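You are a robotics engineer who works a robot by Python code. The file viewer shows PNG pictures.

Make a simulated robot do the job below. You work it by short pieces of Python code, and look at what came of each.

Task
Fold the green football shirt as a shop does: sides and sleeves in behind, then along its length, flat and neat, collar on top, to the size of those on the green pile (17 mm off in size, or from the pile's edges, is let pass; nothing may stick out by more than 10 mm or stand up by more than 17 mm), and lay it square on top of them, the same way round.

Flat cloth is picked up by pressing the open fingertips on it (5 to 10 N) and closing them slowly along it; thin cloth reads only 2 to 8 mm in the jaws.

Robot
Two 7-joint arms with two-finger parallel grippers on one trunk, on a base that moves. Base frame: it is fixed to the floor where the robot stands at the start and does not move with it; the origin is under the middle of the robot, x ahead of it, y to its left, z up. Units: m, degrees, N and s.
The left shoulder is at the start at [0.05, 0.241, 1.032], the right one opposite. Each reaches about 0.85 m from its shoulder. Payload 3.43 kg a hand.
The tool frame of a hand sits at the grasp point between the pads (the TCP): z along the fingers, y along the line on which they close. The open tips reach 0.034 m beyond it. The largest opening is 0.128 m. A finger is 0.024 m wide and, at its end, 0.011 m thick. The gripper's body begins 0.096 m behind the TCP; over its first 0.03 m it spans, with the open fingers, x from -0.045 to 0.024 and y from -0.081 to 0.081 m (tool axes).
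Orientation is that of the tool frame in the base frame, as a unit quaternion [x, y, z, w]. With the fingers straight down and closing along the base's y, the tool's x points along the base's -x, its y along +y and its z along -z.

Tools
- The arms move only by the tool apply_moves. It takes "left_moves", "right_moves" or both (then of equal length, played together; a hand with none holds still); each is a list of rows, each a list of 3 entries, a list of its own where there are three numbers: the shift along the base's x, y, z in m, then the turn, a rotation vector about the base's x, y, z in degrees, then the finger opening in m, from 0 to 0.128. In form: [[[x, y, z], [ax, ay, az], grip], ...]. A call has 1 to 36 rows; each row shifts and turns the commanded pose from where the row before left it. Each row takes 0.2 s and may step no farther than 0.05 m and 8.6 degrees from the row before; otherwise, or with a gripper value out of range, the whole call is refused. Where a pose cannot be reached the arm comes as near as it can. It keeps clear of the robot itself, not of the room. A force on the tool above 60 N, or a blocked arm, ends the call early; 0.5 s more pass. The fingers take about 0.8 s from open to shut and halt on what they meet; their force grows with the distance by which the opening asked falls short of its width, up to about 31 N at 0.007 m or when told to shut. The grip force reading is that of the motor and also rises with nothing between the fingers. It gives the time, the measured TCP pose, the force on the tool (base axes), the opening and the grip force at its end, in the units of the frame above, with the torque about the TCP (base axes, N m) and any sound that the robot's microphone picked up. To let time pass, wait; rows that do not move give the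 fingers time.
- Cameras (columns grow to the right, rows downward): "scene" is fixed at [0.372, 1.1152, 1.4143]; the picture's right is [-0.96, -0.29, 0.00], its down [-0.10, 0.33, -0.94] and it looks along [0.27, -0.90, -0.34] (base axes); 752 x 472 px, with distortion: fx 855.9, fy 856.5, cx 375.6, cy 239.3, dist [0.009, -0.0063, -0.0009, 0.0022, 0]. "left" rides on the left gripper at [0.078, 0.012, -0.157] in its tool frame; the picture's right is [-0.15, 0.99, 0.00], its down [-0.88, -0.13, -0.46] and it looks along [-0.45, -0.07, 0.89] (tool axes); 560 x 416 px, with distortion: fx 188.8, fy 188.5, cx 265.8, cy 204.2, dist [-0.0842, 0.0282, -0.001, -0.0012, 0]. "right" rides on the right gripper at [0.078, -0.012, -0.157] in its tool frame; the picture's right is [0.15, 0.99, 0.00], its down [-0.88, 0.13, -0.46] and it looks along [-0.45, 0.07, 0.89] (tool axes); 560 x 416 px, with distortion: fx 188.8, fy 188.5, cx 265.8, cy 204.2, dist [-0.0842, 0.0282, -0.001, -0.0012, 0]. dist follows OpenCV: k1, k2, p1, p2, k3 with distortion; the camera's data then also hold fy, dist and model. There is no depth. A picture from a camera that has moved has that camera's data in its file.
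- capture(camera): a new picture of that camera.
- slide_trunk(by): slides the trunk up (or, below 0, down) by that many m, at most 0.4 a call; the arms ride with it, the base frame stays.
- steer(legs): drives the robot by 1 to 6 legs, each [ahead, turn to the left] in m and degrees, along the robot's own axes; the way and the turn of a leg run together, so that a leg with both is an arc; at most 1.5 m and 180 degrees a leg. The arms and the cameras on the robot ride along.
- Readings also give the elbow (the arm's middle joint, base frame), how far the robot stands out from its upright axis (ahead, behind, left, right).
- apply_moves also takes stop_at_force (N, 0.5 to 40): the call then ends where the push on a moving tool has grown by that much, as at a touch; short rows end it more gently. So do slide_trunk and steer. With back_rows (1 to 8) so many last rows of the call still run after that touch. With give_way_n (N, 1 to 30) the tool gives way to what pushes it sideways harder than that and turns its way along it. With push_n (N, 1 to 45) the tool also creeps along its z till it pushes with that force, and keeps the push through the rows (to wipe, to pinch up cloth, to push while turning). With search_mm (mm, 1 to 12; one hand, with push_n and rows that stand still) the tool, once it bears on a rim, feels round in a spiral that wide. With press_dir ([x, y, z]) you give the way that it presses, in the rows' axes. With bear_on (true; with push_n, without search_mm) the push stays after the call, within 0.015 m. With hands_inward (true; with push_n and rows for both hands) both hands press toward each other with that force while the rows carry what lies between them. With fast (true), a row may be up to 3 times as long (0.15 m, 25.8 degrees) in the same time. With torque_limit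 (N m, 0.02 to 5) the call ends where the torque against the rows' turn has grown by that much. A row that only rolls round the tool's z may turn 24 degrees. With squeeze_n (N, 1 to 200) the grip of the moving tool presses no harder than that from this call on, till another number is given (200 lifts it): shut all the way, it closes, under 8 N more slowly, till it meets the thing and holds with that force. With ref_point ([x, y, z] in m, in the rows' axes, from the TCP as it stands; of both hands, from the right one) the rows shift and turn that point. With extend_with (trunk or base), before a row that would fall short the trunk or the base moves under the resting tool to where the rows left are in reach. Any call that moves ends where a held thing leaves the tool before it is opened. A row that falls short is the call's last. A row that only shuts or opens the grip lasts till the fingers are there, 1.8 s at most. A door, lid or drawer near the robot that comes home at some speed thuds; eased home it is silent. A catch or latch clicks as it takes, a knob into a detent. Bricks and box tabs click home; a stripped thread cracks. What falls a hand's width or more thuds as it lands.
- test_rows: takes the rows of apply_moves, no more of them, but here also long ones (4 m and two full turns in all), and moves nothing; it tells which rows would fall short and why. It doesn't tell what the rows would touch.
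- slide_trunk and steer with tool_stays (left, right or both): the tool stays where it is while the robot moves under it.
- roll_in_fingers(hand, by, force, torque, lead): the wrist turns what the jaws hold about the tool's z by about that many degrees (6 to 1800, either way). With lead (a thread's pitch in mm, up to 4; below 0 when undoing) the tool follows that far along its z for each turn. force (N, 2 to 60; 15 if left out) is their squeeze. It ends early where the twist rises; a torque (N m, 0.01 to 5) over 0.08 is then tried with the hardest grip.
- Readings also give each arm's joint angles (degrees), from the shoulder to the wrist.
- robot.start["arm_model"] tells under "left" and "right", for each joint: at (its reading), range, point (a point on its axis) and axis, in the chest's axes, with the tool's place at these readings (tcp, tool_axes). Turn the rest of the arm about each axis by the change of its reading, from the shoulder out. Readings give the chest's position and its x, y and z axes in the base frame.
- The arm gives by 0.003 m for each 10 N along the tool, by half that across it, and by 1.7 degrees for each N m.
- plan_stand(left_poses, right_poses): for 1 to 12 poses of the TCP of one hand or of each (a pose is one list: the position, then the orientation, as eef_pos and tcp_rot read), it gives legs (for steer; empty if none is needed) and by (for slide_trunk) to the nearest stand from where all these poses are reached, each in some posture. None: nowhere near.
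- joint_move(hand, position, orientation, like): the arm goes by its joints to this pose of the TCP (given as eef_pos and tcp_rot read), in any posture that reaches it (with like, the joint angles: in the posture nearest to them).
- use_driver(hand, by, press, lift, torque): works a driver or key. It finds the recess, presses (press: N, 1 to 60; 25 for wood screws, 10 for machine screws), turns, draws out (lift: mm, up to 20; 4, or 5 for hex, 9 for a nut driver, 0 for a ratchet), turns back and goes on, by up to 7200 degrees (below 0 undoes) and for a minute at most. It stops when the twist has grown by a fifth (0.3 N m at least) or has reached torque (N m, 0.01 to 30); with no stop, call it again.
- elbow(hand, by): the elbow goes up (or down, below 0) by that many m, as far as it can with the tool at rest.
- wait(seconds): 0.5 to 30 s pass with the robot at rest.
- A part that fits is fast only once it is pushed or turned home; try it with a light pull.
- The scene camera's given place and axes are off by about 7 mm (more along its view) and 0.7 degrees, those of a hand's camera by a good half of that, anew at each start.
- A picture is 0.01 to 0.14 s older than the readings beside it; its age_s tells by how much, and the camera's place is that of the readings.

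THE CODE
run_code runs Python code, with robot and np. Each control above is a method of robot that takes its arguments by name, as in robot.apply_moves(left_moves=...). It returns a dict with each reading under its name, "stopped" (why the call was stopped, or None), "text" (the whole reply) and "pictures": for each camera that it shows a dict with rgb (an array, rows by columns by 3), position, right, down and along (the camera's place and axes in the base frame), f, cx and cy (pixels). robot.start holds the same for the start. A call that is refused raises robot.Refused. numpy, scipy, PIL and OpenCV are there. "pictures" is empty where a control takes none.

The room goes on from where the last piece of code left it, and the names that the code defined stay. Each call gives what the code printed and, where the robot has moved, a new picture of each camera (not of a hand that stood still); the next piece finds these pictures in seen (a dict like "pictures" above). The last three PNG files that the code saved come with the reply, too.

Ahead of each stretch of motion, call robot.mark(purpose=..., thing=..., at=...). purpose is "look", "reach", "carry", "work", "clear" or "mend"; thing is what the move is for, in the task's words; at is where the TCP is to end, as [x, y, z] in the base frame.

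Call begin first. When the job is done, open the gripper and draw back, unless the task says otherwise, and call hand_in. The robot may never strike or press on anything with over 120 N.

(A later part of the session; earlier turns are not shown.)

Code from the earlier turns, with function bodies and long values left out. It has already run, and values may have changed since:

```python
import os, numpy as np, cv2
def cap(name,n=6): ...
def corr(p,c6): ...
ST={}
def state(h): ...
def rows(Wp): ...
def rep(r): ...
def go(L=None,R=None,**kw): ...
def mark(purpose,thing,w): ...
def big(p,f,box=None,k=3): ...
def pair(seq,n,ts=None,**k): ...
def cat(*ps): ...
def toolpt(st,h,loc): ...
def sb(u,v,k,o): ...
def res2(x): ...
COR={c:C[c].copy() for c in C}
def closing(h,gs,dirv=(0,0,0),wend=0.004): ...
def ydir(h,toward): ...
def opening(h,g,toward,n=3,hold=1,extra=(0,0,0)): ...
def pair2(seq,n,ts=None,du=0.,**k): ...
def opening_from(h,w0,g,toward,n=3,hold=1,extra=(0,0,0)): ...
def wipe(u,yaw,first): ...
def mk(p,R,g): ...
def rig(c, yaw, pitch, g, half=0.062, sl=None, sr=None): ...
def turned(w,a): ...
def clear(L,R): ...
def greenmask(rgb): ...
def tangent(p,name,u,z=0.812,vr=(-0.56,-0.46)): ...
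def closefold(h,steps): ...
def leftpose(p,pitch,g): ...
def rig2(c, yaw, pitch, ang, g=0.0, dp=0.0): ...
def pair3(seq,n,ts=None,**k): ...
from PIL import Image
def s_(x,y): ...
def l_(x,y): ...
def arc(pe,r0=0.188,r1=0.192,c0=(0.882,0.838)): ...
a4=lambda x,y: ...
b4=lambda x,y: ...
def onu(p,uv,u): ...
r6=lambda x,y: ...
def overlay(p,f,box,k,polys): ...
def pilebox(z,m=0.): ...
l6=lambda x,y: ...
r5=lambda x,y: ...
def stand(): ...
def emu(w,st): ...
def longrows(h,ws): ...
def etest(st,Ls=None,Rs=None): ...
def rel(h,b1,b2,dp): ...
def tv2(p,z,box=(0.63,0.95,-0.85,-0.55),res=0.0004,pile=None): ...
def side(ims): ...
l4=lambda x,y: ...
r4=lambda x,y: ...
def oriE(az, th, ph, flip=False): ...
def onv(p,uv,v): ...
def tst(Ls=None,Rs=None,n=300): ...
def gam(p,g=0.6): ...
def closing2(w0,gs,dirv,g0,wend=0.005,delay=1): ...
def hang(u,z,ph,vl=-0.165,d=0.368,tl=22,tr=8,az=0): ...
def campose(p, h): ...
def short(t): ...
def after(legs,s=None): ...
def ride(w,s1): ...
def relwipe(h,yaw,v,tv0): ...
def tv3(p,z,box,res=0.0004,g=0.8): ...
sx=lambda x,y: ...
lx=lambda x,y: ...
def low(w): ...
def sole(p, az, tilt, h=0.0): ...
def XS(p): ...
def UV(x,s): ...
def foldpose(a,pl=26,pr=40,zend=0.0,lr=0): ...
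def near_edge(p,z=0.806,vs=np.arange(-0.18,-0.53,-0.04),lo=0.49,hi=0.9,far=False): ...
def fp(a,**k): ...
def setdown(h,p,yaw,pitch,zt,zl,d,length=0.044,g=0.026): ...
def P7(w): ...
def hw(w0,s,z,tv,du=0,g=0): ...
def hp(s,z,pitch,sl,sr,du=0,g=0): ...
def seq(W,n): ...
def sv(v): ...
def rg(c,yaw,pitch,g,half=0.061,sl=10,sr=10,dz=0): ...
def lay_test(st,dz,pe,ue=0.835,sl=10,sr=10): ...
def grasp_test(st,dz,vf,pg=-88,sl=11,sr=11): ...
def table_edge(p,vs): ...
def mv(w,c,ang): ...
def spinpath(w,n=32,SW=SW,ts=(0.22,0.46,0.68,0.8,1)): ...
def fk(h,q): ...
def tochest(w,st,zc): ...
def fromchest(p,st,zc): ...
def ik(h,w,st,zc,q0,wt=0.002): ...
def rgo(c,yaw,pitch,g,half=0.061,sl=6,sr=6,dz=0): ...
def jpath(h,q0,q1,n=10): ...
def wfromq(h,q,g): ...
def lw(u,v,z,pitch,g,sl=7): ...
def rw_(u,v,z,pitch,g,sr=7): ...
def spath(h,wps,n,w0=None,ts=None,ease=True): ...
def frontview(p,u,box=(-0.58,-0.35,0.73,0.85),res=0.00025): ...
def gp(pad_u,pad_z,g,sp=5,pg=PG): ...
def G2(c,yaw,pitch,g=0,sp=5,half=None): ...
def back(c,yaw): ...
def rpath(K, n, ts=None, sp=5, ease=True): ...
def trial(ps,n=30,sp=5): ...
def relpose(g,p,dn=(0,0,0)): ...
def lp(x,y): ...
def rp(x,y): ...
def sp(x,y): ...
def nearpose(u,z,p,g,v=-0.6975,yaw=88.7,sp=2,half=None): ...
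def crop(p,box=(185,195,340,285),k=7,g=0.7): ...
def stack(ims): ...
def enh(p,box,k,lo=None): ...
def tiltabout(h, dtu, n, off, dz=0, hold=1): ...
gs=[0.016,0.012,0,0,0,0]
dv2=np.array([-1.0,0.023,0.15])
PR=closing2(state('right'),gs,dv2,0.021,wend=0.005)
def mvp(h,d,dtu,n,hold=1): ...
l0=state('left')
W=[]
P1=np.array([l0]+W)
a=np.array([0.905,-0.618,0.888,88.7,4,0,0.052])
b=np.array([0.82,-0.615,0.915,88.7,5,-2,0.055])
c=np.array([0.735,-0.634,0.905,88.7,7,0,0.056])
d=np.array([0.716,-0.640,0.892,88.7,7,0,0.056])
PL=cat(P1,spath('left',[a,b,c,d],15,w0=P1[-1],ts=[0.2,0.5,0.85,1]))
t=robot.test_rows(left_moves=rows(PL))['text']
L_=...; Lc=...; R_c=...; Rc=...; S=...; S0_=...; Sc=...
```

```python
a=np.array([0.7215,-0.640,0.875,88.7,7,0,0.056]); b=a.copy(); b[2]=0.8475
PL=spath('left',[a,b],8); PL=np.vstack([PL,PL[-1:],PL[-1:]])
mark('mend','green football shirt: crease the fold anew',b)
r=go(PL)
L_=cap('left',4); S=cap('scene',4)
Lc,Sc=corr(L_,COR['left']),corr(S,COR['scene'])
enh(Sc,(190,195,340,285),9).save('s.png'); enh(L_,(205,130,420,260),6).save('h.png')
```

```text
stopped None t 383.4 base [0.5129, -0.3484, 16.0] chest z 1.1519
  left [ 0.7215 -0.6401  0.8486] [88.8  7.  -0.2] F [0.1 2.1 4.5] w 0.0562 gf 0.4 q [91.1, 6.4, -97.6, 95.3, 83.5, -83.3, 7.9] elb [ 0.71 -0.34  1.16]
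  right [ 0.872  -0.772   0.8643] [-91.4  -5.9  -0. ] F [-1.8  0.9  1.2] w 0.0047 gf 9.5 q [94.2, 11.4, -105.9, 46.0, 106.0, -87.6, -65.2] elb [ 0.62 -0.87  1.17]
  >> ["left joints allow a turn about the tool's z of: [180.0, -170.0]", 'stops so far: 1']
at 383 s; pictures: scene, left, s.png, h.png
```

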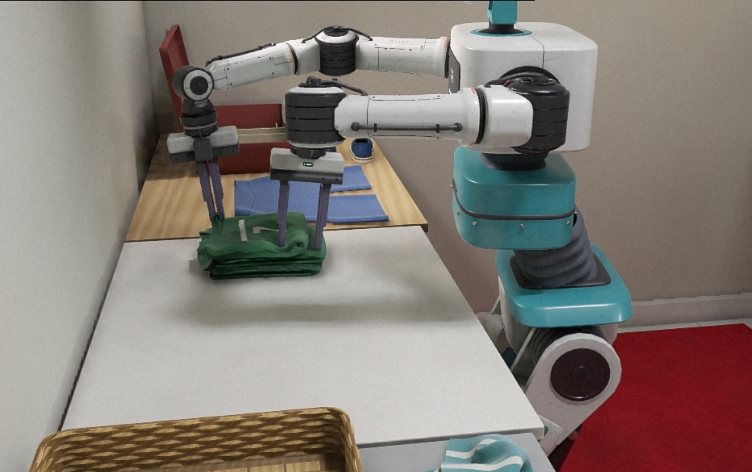

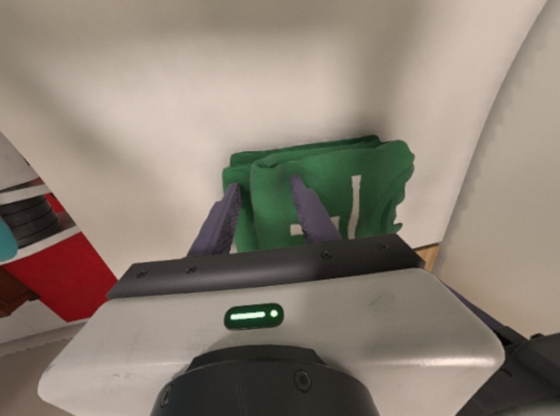

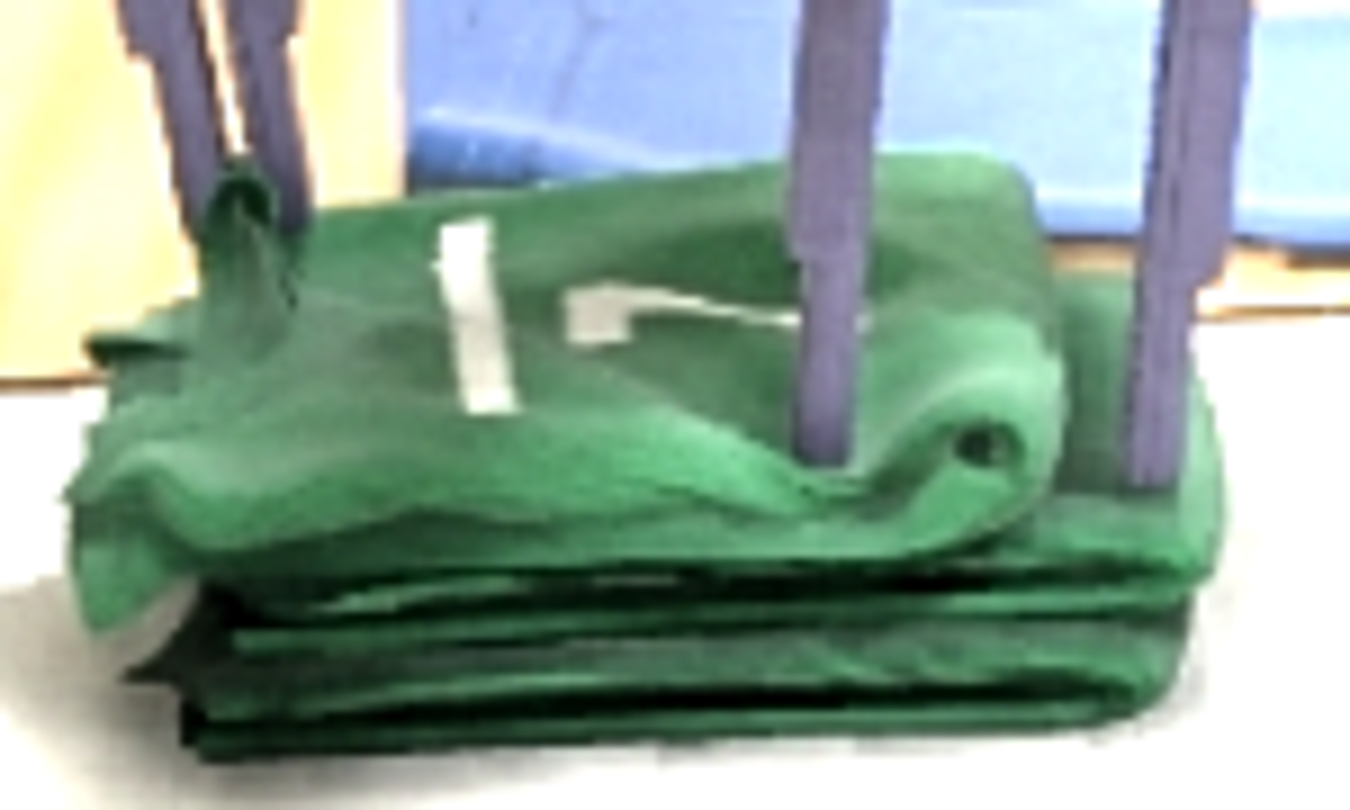

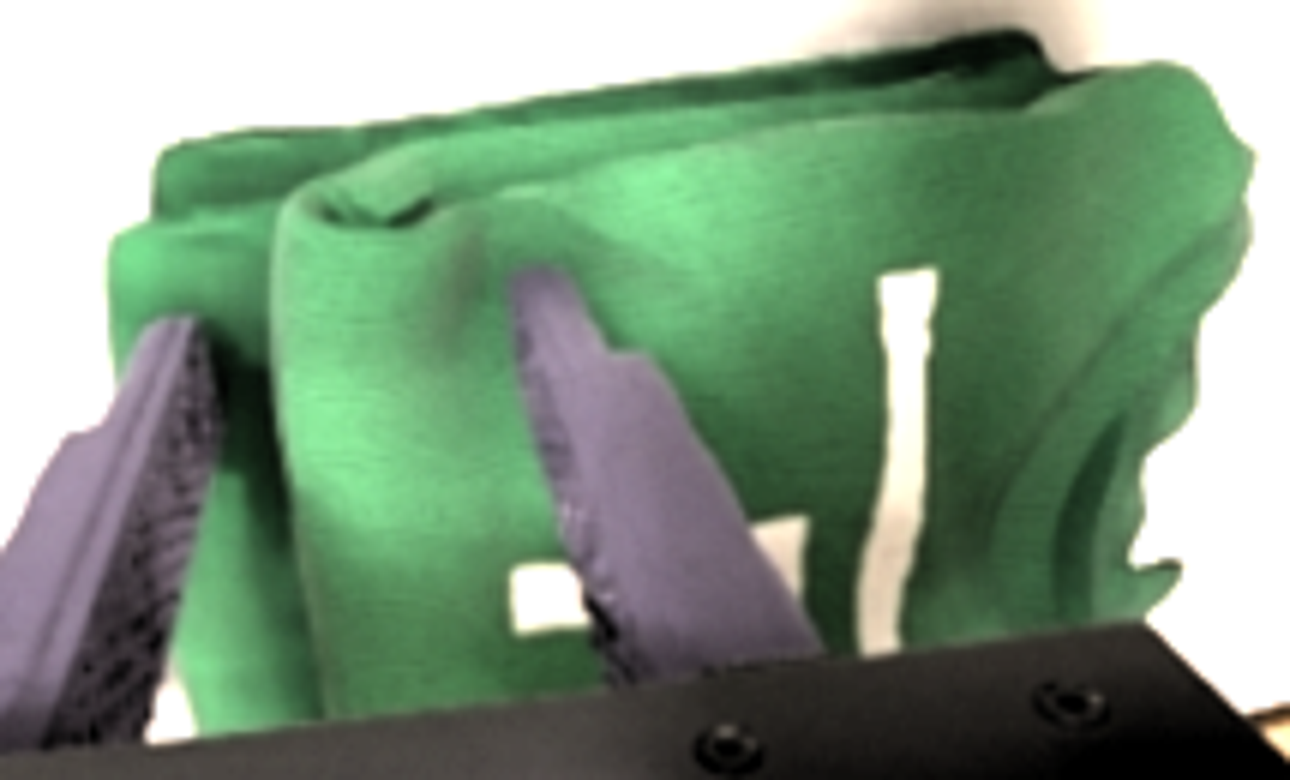

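```python
r0=state('right'); W=[]
for g,du,z,tu in [(0.018,0.003,0.864,-5),(0.032,0.010,0.864,-4),(0.046,0.017,0.864,-2),(0.052,0.023,0.865,0),(0.052,0.026,0.867,1)]:
    w=r0.copy(); w[0]+=du; w[2]=z; w[4]=tu; w[6]=g; W.append(w)
P1=np.array([r0]+W)
a=np.array([0.895,-0.773,0.897,-91.3,3,2,0.052]); b=np.array([0.81,-0.775,0.915,-91.3,5,4,0.055]); c=np.array([0.730,-0.766,0.90,-91.3,7,2,0.056]); d=np.array([0.7185,-0.764,0.885,-91.3,7,1,0.056])
PR=cat(P1,spath('right',[a,b,c,d],15,w0=P1[-1],ts=[0.22,0.52,0.85,1]))
t=robot.test_rows(right_moves=rows(PR))['text']; cl=clear([state('left')]*len(PR),PR); print(t[:300],cl)
if t.startswith('every') and cl>0.015:
    mark('mend','green football shirt: crease the fold anew',PR[-1])
    r=go(None,PR)
    L_=cap('left',4); R_c=cap('right',4); S=cap('scene',4)
    Lc,Rc,Sc=corr(L_,COR['left']),corr(R_c,COR['right']),corr(S,COR['scene'])
    enh(Sc,(190,195,340,285),9).save('s.png')
    side([tv2(gam(Lc,0.6),0.856,pile=pilebox(0)),tv2(gam(Rc,0.6),0.856,pile=pilebox(0))]).save('t.png')
```

```text
every row is in reach 0.0331724733692319
stopped None t 387.8 base [0.5129, -0.3484, 16.0] chest z 1.1525
  left [ 0.7215 -0.6401  0.8486] [88.8  7.  -0.2] F [-0.1  1.8  4.4] w 0.0562 gf 0.2 q [91.1, 6.4, -97.6, 95.3, 83.4, -83.2, 7.9] elb [ 0.71 -0.34  1.16]
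  right [ 0.7185 -0.7635  0.8854] [-91.3   7.    1.3] F [-0.7 -0.3  1.6] w 0.0549 gf 0.1 q [107.0, 42.6, -110.1, 114.7, 92.4, -72.6, -27.7] elb [ 0.52 -1.01  1.22]
  >> ["right joints allow a turn about the tool's z of: [160.0, -140.0]", 'stops so far: 1']
at 388 s; pictures: scene, right, s.png, t.png
```

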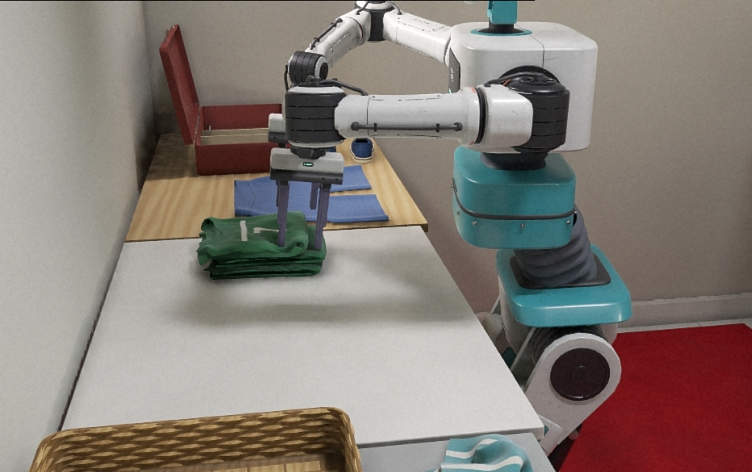

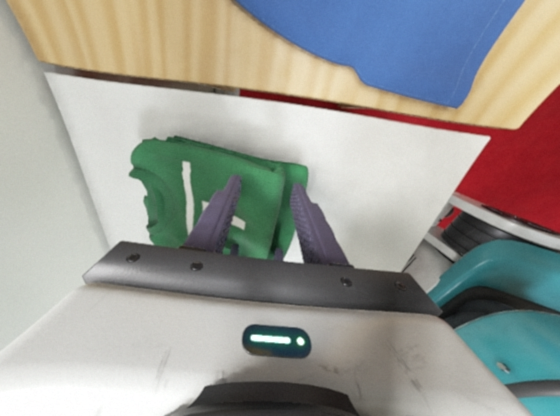

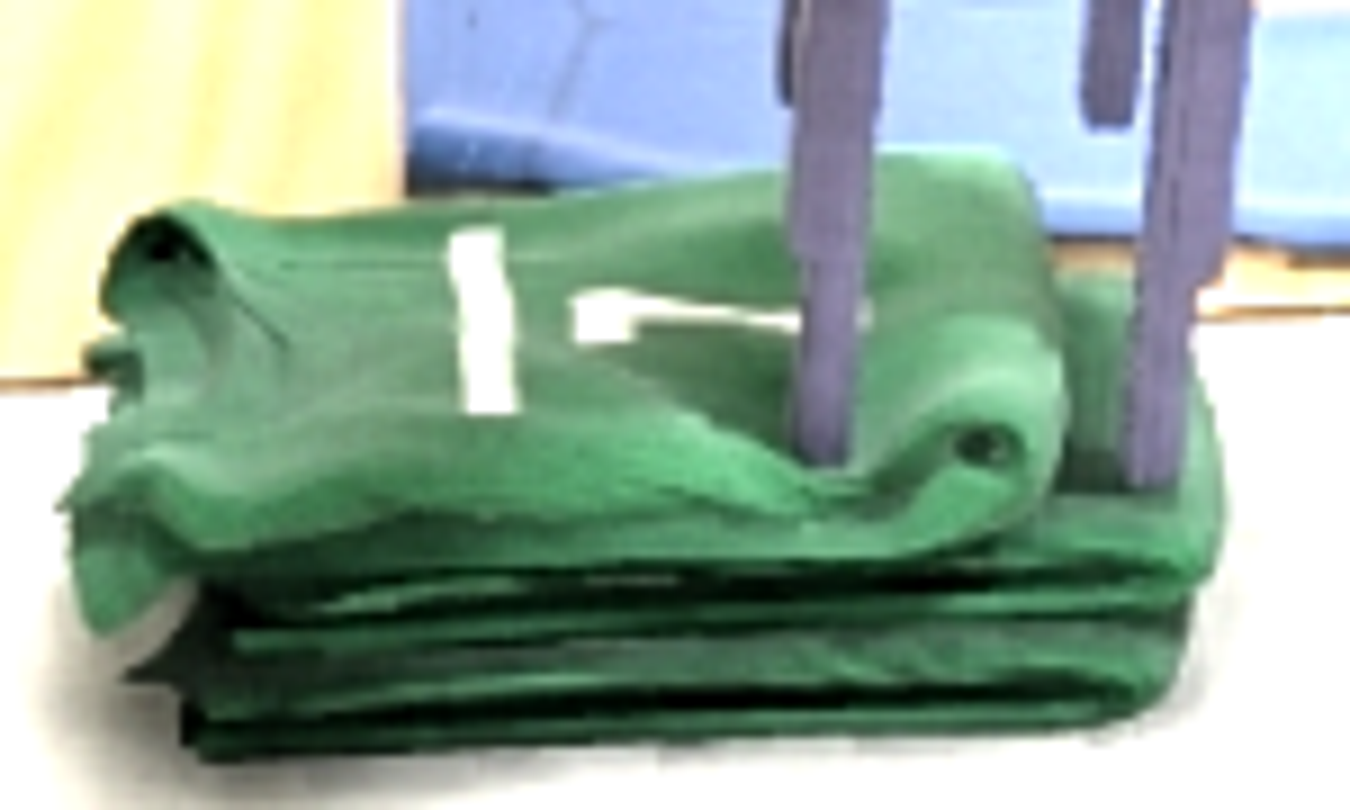

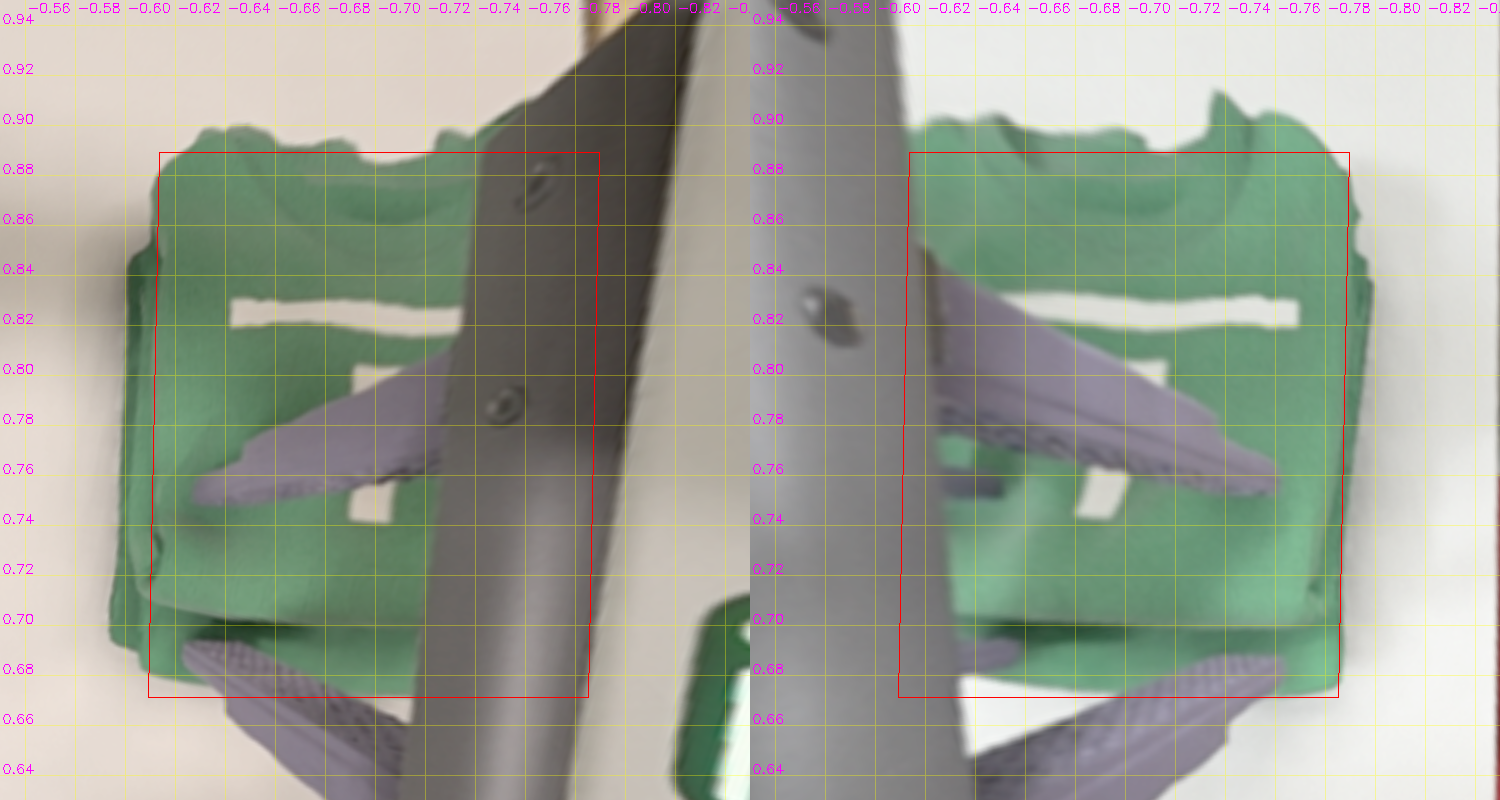

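```python
b=np.array([0.7175,-0.764,0.8478,-91.3,7,0,0.056])
PR=spath('right',[b],7); PR=np.vstack([PR,PR[-1:]])
mark('mend','folded green football shirt: draw it square on the pile',b)
r=go(None,PR)
gs=[0.048,0.041,0.034,0.028,0.022,0.017,0.013,0.013,0.013]
dvf=np.array([1.0,-0.023,0.10])
PL=closing2(state('left'),gs,dvf,0.056); PR=closing2(state('right'),gs,dvf,0.056)
r=go(PL,PR)
L_=cap('left',4); R_c=cap('right',4); S=cap('scene',4)
Lc,Rc,Sc=corr(L_,COR['left']),corr(R_c,COR['right']),corr(S,COR['scene'])
enh(Sc,(190,195,340,285),9).save('s.png')
side([enh(L_,(215,130,415,260),4),enh(R_c,(120,130,320,260),4)]).save('h.png')
```

```text
stopped None t 389.6 base [0.5129, -0.3484, 16.0] chest z 1.152
  left [ 0.7214 -0.6401  0.8487] [88.8  7.  -0.4] F [0.  1.7 4.3] w 0.0562 gf 0.1 q [91.1, 6.4, -97.6, 95.3, 83.4, -83.3, 7.9] elb [ 0.71 -0.34  1.16]
  right [ 0.7181 -0.7636  0.8484] [-91.2   7.3  -0.2] F [0.3 0.9 2.8] w 0.0549 gf 0.4 q [104.3, 40.4, -113.9, 114.6, 87.1, -69.4, -24.6] elb [ 0.53 -1.01  1.2 ]
  >> ["right joints allow a turn about the tool's z of: [190.0, -140.0]", 'stops so far: 1']
stopped None t 392.0 base [0.5129, -0.3484, 16.0] chest z 1.1519
  left [ 0.7407 -0.6408  0.851 ] [88.4  6.8 -0.4] F [-2.3  0.6  4.6] w 0.0127 gf 3.7 q [91.0, 6.6, -97.1, 91.6, 84.0, -83.2, 3.5] elb [ 0.71 -0.34  1.16]
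  right [ 0.7386 -0.7644  0.8507] [-91.3   7.1  -0.1] F [-3.8 -0.3  3.1] w 0.0117 gf 1.2 q [103.4, 38.7, -112.8, 109.6, 88.9, -69.7, -28.2] elb [ 0.54 -1.    1.2 ]
  >> ["left joints allow a turn about the tool's z of: [170.0, -170.0]", "right joints allow a turn about the tool's z of: [200.0, -140.0]", 'stops so far: 1']
at 393 s; pictures: scene, right, left, s.png, h.png
```

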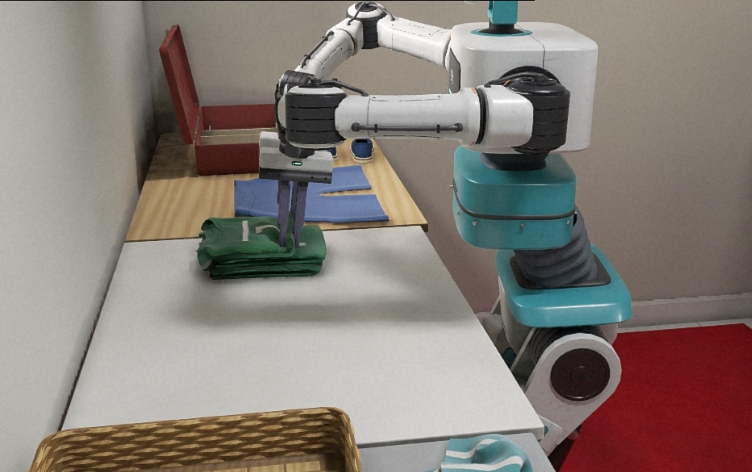

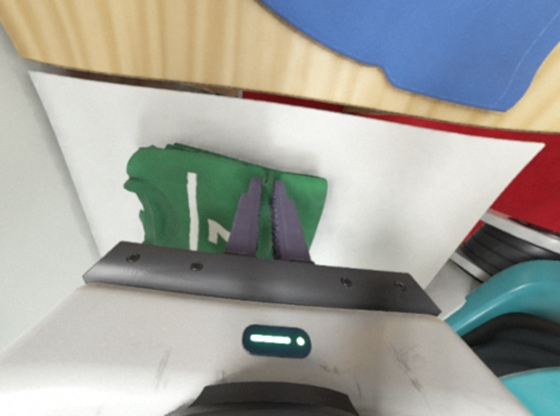

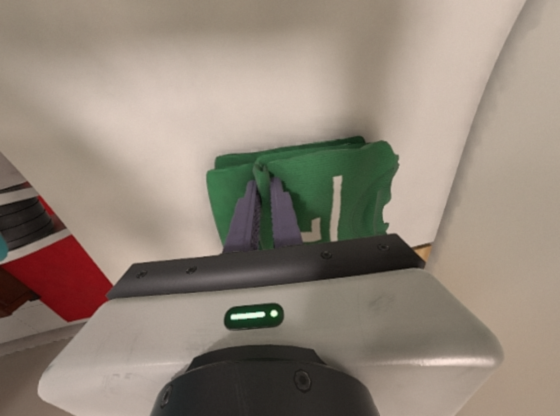

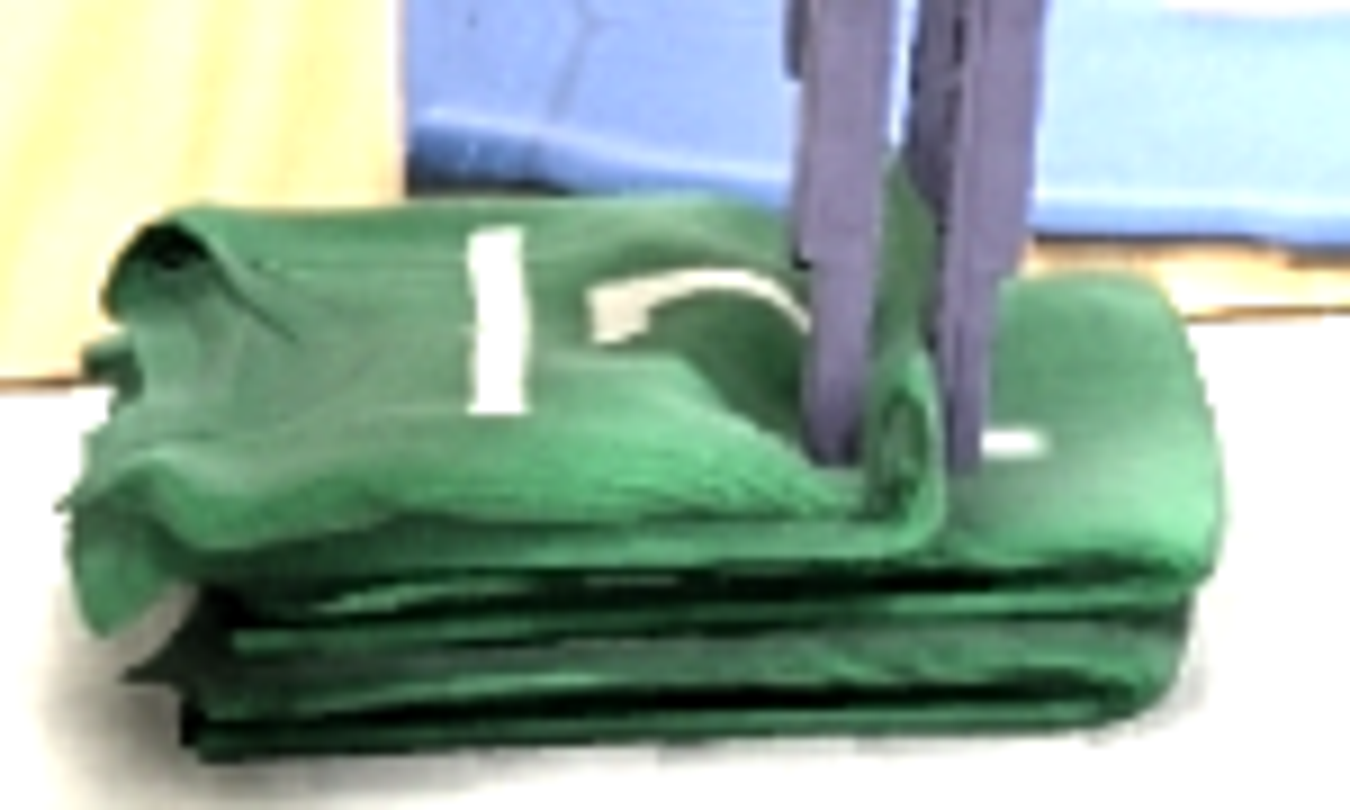

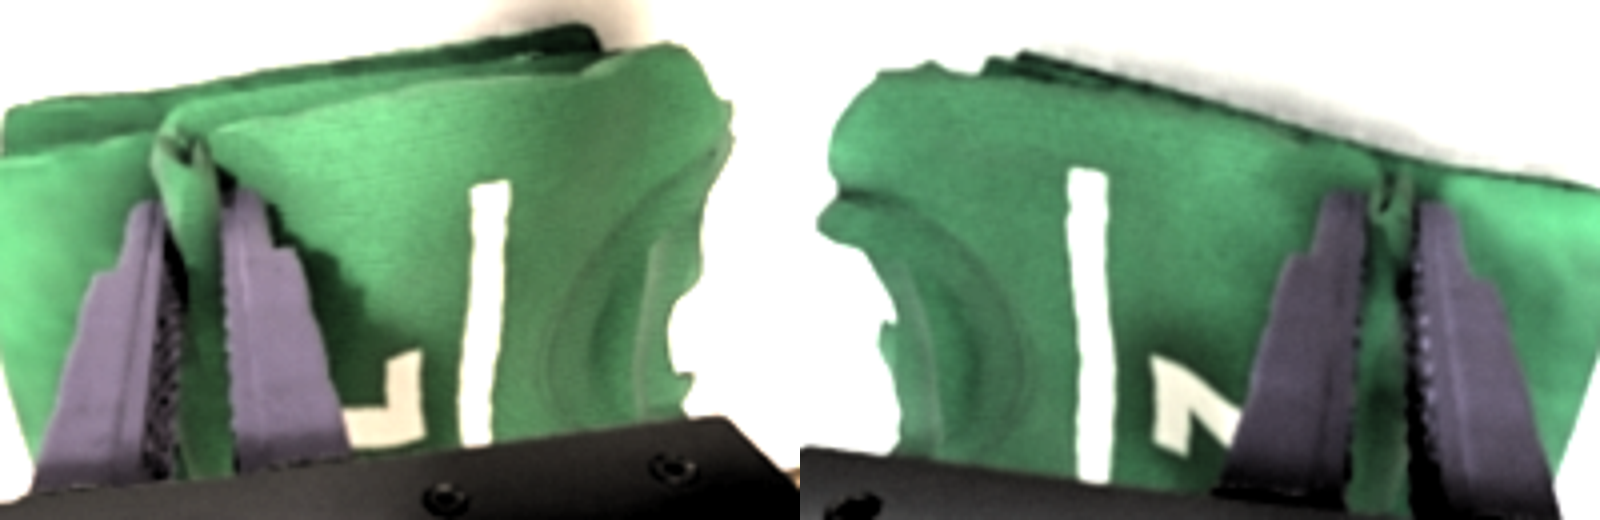

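```python
def dragback(h,du,g):
    w0=state(h); a=w0.copy(); a[6]=g; b=a.copy(); b[2]+=0.007; b[0]-=0.003; c=a.copy(); c[2]+=0.007; c[0]-=du; c[1]+=du*0.023
    return cat(np.array([w0,a,a,a]),spath(h,[b,c],13,w0=a,ts=[0.25,1]),np.array([c,c]))
PL=dragback('left',0.029,0.0095); PR=dragback('right',0.029,0.0085)
mark('mend','folded green football shirt: draw it square on the pile',PL[-1])
r=go(PL,PR)
S0_=Sc
L_=cap('left',4); R_c=cap('right',4); S=cap('scene',4)
Lc,Rc,Sc=corr(L_,COR['left']),corr(R_c,COR['right']),corr(S,COR['scene'])
enh(Sc,(190,195,340,285),9).save('s.png')
side([tv2(gam(Lc,0.6),0.856,pile=pilebox(0)),tv2(gam(Rc,0.6),0.856,pile=pilebox(0))]).save('t.png')
```

```text
stopped None t 396.8 base [0.5129, -0.3484, 16.0] chest z 1.153
  left [ 0.7139 -0.6397  0.8564] [88.5  6.9 -0.2] F [-0.2 -1.3  2. ] w 0.0104 gf 5.1 q [91.3, 6.4, -96.5, 96.6, 83.7, -84.6, 8.8] elb [ 0.71 -0.34  1.16]
  right [ 0.7106 -0.7636  0.8565] [-91.3   7.2  -0. ] F [ 1.6  1.8 -0.4] w 0.0091 gf 4.4 q [105.4, 41.5, -113.7, 116.6, 87.8, -69.9, -24.0] elb [ 0.53 -1.01  1.21]
  >> ["left joints allow a turn about the tool's z of: [170.0, -160.0]", "right joints allow a turn about the tool's z of: [190.0, -140.0]", 'stops so far: 1']
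at 397 s; pictures: scene, right, left, s.png, t.png
```

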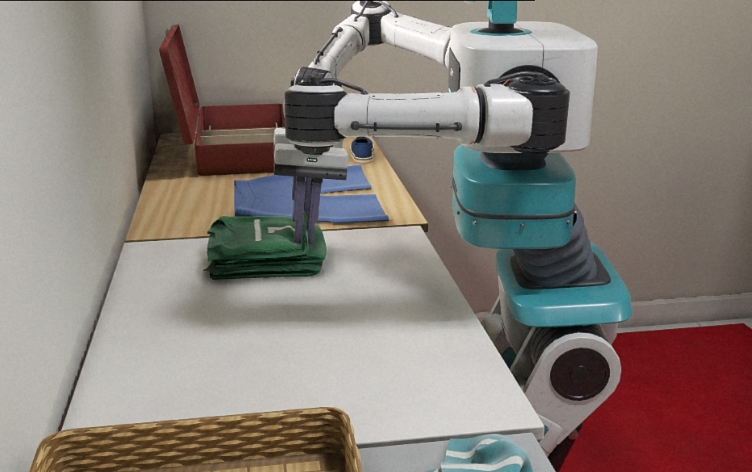

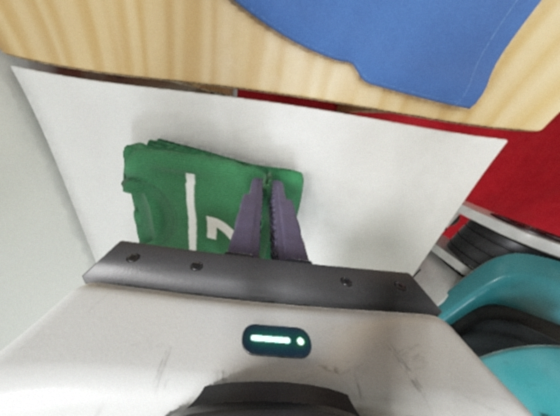

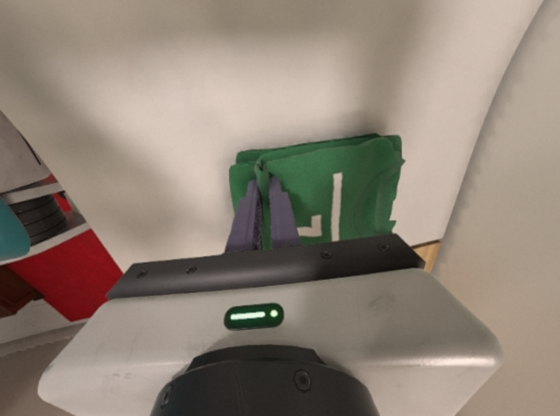

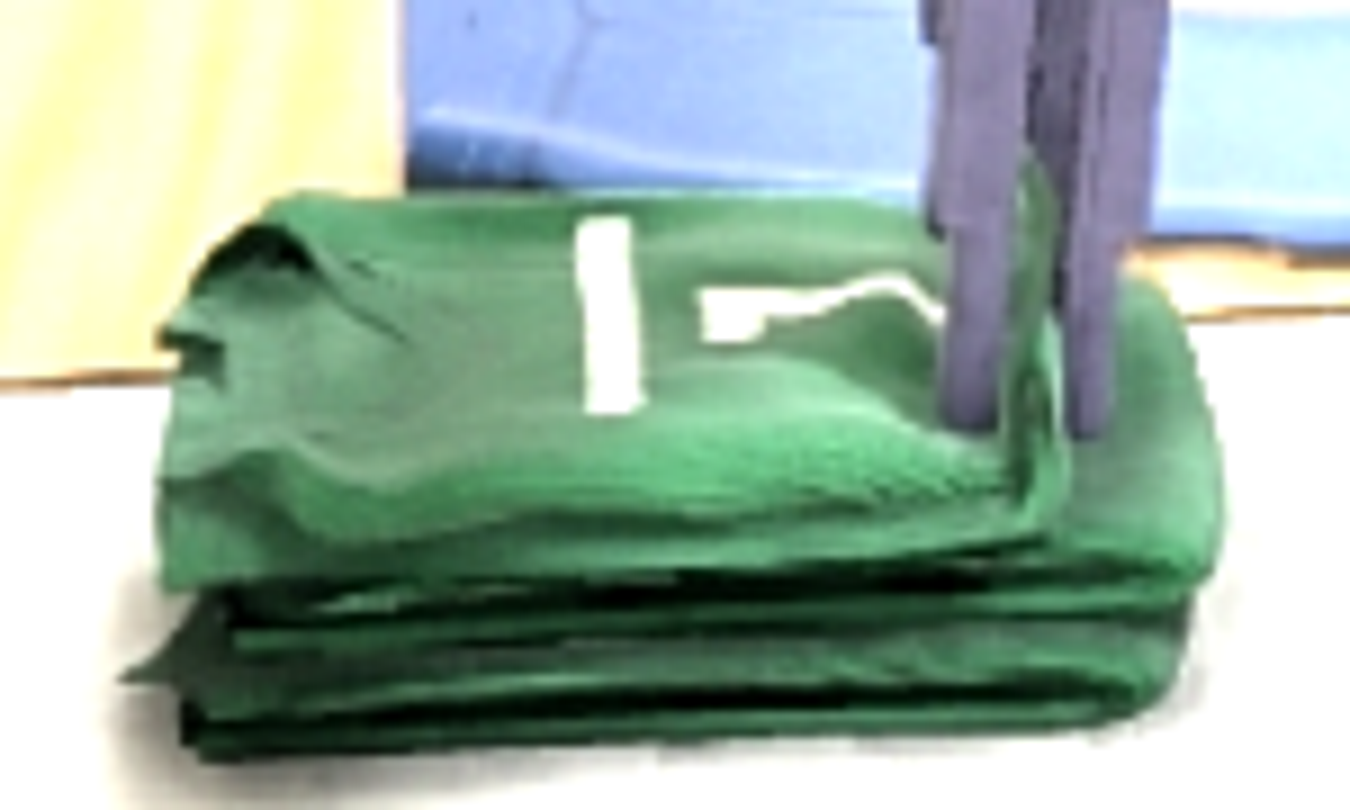

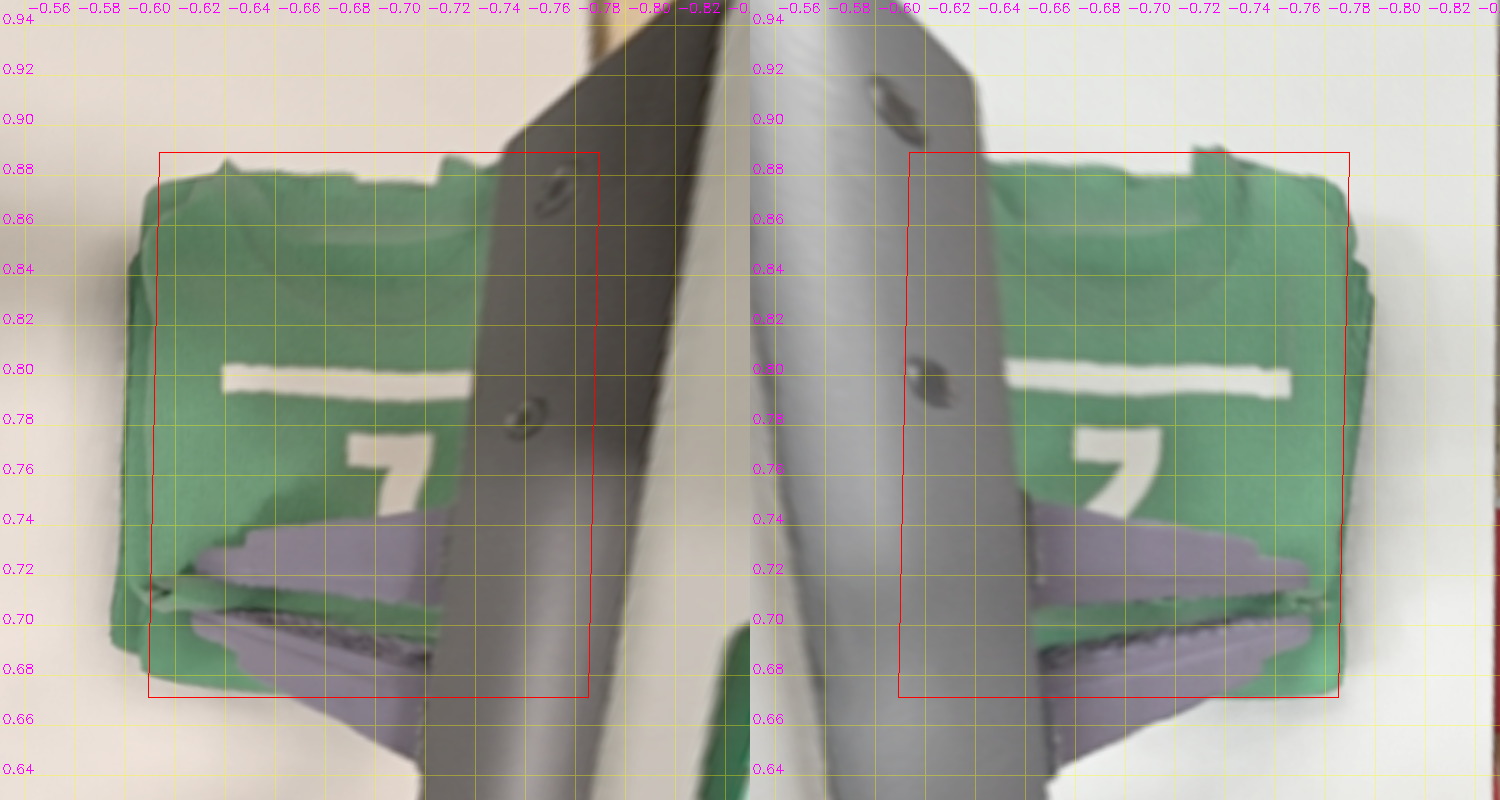

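```python
print(state('left'),state('right'))
```

```text
[ 0.7139 -0.6397  0.8564 88.4982  6.8673 -0.2189  0.0095] [  0.7106  -0.7636   0.8565 -91.3429   7.1576  -0.0287   0.0085]
at 397 s; pictures: none, as the robot has not moved
```

```python
ps=cap('scene',10); pl=cap('left',8); pr=cap('right',8)
psc=corr(ps,COR['scene']); plc=corr(pl,COR['left']); prc=corr(pr,COR['right'])
enh(ps,(190,195,340,285),9).save('a.png')
side([big(gam(pl,0.6),2) if False else Image.fromarray(gam(pl,0.6)['rgb']).resize((840,624),Image.BICUBIC),Image.fromarray(gam(pr,0.6)['rgb']).resize((840,624),Image.BICUBIC)]).save('b.png')
side([tv2(gam(plc,0.6),0.857,pile=pilebox(0)),tv2(gam(prc,0.6),0.857,pile=pilebox(0))]).save('c.png')
rep(ST)
```

```text
stopped None t 396.8 base [0.5129, -0.3484, 16.0] chest z 1.153
  left [ 0.7139 -0.6397  0.8564] [88.5  6.9 -0.2] F [-0.2 -1.3  2. ] w 0.0104 gf 5.1 q [91.3, 6.4, -96.5, 96.6, 83.7, -84.6, 8.8] elb [ 0.71 -0.34  1.16]
  right [ 0.7106 -0.7636  0.8565] [-91.3   7.2  -0. ] F [ 1.6  1.8 -0.4] w 0.0091 gf 4.4 q [105.4, 41.5, -113.7, 116.6, 87.8, -69.9, -24.0] elb [ 0.53 -1.01  1.21]
  >> ["left joints allow a turn about the tool's z of: [170.0, -160.0]", "right joints allow a turn about the tool's z of: [190.0, -140.0]", 'stops so far: 1']
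at 397 s; pictures: a.png, b.png, c.png
```

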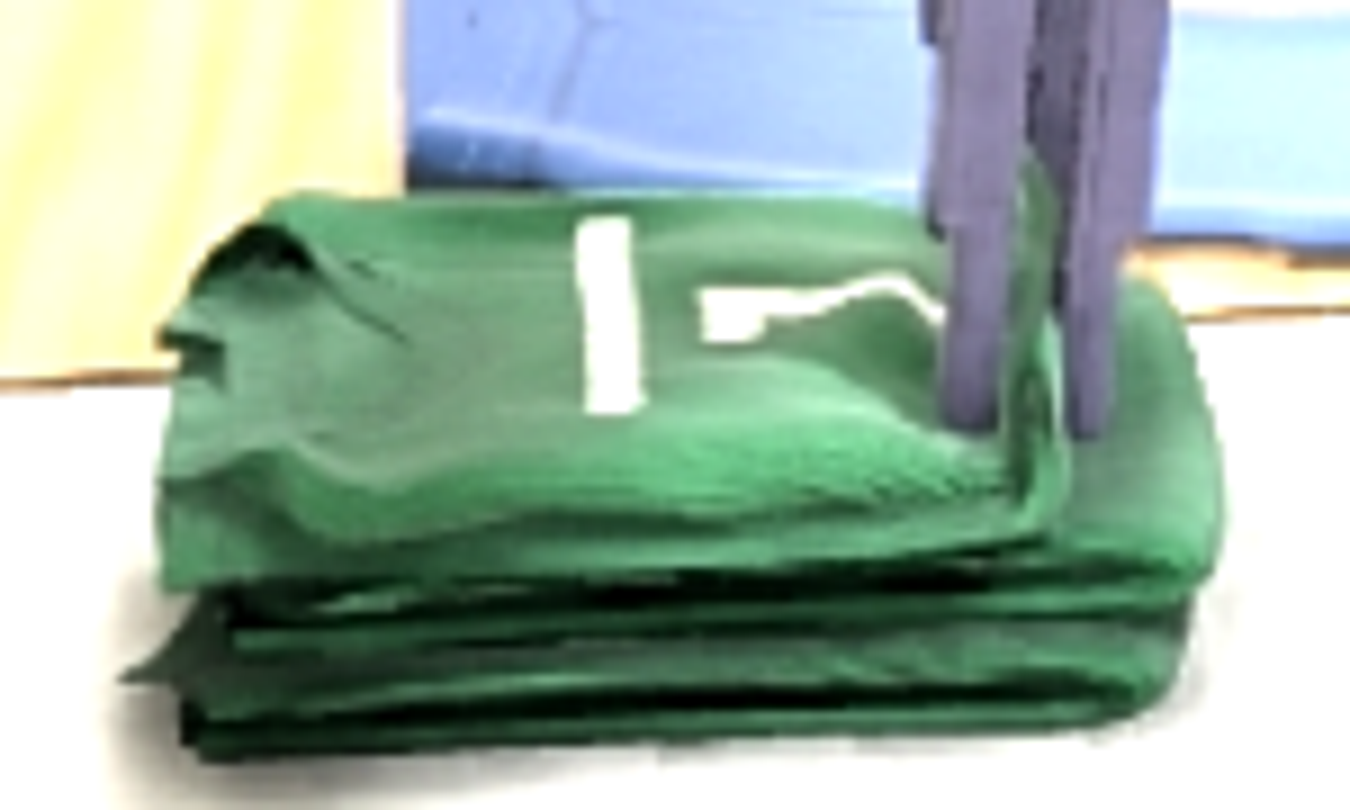

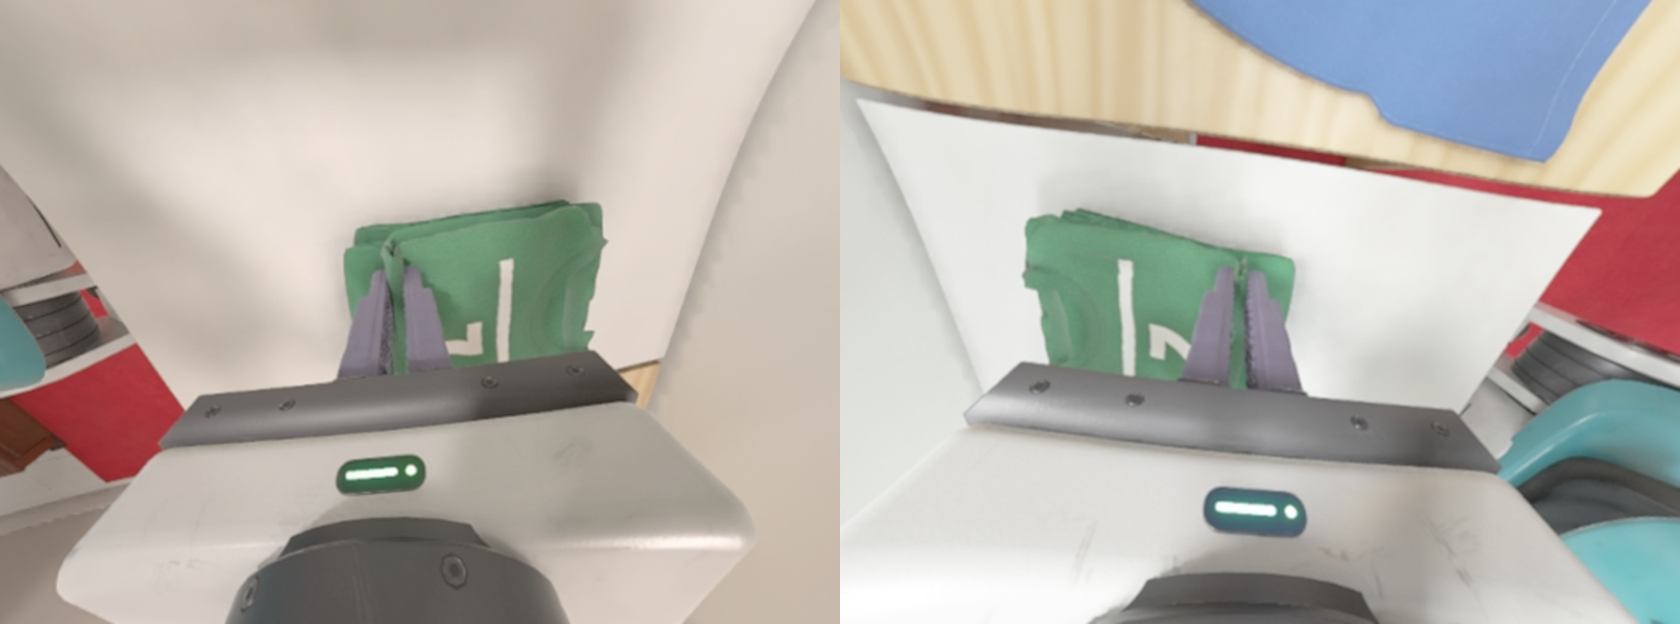

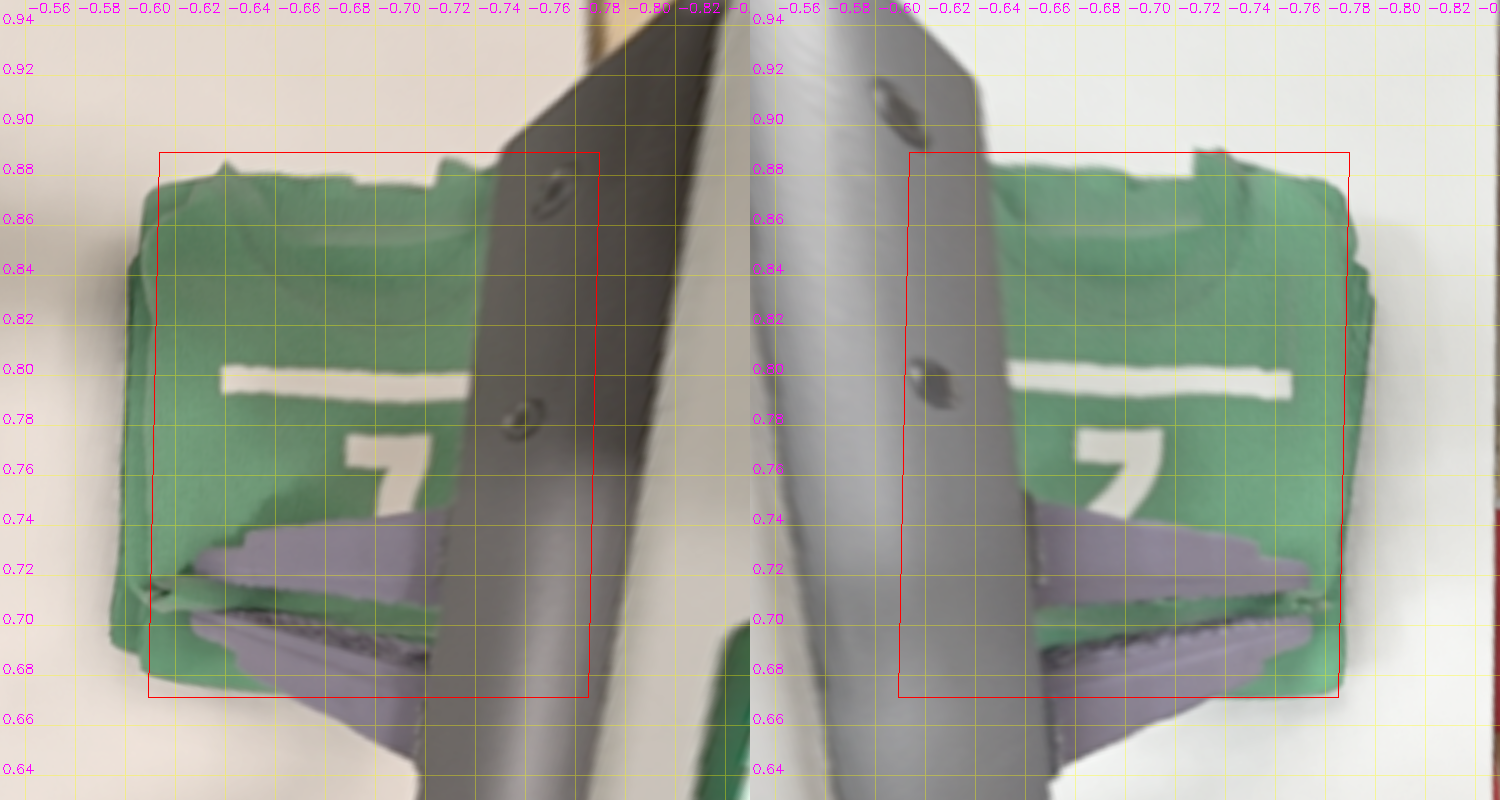

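```python
def release(h,zc=0.8515,gend=0.056):
    w0=state(h); a=w0.copy(); a[2]=zc; a[0]-=0.002
    P=[w0,(w0+a)/2,a]
    gs=[0.016,0.024,0.032,0.040,0.048,gend,gend,gend]; gg=[0.010]+gs
    for i,g in enumerate(gs):
        w=a.copy(); w[6]=g; tu=7*(1-min(1,(i+1)/7)); w[4]=tu
        far=a[:3]+0.0105*np.array([np.cos(np.radians(a[4])),0,np.sin(np.radians(a[4]))])
        ge=(gg[i]+g)/2
        w[:3]=far-(ge/2+0.0055)*np.array([np.cos(np.radians(tu)),0,np.sin(np.radians(tu))]); w[2]-=0.001*min(1,(i+1)/7)
        P.append(w)
    return np.array(P)
PL=release('left'); PR=release('right')
print(np.round(PL,4)); print(clear(PL,PR))
print(robot.test_rows(left_moves=rows(PL),right_moves=rows(PR))['text'])
mark('work','green football shirt: lay the fold down on the pile',PR[-1])
r=go(PL,PR)
ps=cap('scene',10); pl=cap('left',8); pr=cap('right',8)
psc=corr(ps,COR['scene']); plc=corr(pl,COR['left']); prc=corr(pr,COR['right'])
enh(ps,(190,195,340,285),9).save('a.png')
side([tv2(gam(plc,0.6),0.857,pile=pilebox(0)),tv2(gam(prc,0.6),0.857,pile=pilebox(0))]).save('c.png')
```

```text
[[ 0.7139 -0.6397  0.8564 88.4982  6.8673 -0.2189  0.0095]
 [ 0.7129 -0.6397  0.854  88.4982  6.8673 -0.2189  0.0095]
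 [ 0.7119 -0.6397  0.8515 88.4982  6.8673 -0.2189  0.0095]
 [ 0.7104 -0.6397  0.8514 88.4982  6.     -0.2189  0.016 ]
 [ 0.7069 -0.6397  0.8511 88.4982  5.     -0.2189  0.024 ]
 [ 0.7029 -0.6397  0.851  88.4982  4.     -0.2189  0.032 ]
 [ 0.6989 -0.6397  0.851  88.4982  3.     -0.2189  0.04  ]
 [ 0.6949 -0.6397  0.8511 88.4982  2.     -0.2189  0.048 ]
 [ 0.6908 -0.6397  0.8513 88.4982  1.     -0.2189  0.056 ]
 [ 0.6888 -0.6397  0.8518 88.4982  0.     -0.2189  0.056 ]
 [ 0.6888 -0.6397  0.8518 88.4982  0.     -0.2189  0.056 ]]
0.030255310029780696
every row is in reach
stopped None t 398.9 base [0.513, -0.3484, 16.0] chest z 1.153
  left [ 0.6894 -0.6399  0.8525] [88.6  0.5  0. ] F [0.8 0.8 0.8] w 0.0564 gf 0.5 q [89.2, 6.6, -94.7, 95.5, 88.3, -85.4, 7.2] elb [ 0.71 -0.34  1.15]
  right [ 0.6859 -0.7638  0.8523] [-91.3   0.2  -0.1] F [0.4 0.8 1.1] w 0.0562 gf 0.5 q [104.4, 40.8, -113.0, 114.6, 94.3, -73.4, -27.2] elb [ 0.53 -1.01  1.21]
  >> ["left joints allow a turn about the tool's z of: [170.0, -160.0]", "right joints allow a turn about the tool's z of: [200.0, -140.0]", 'stops so far: 1']
at 399 s; pictures: scene, right, left, a.png, c.png
```

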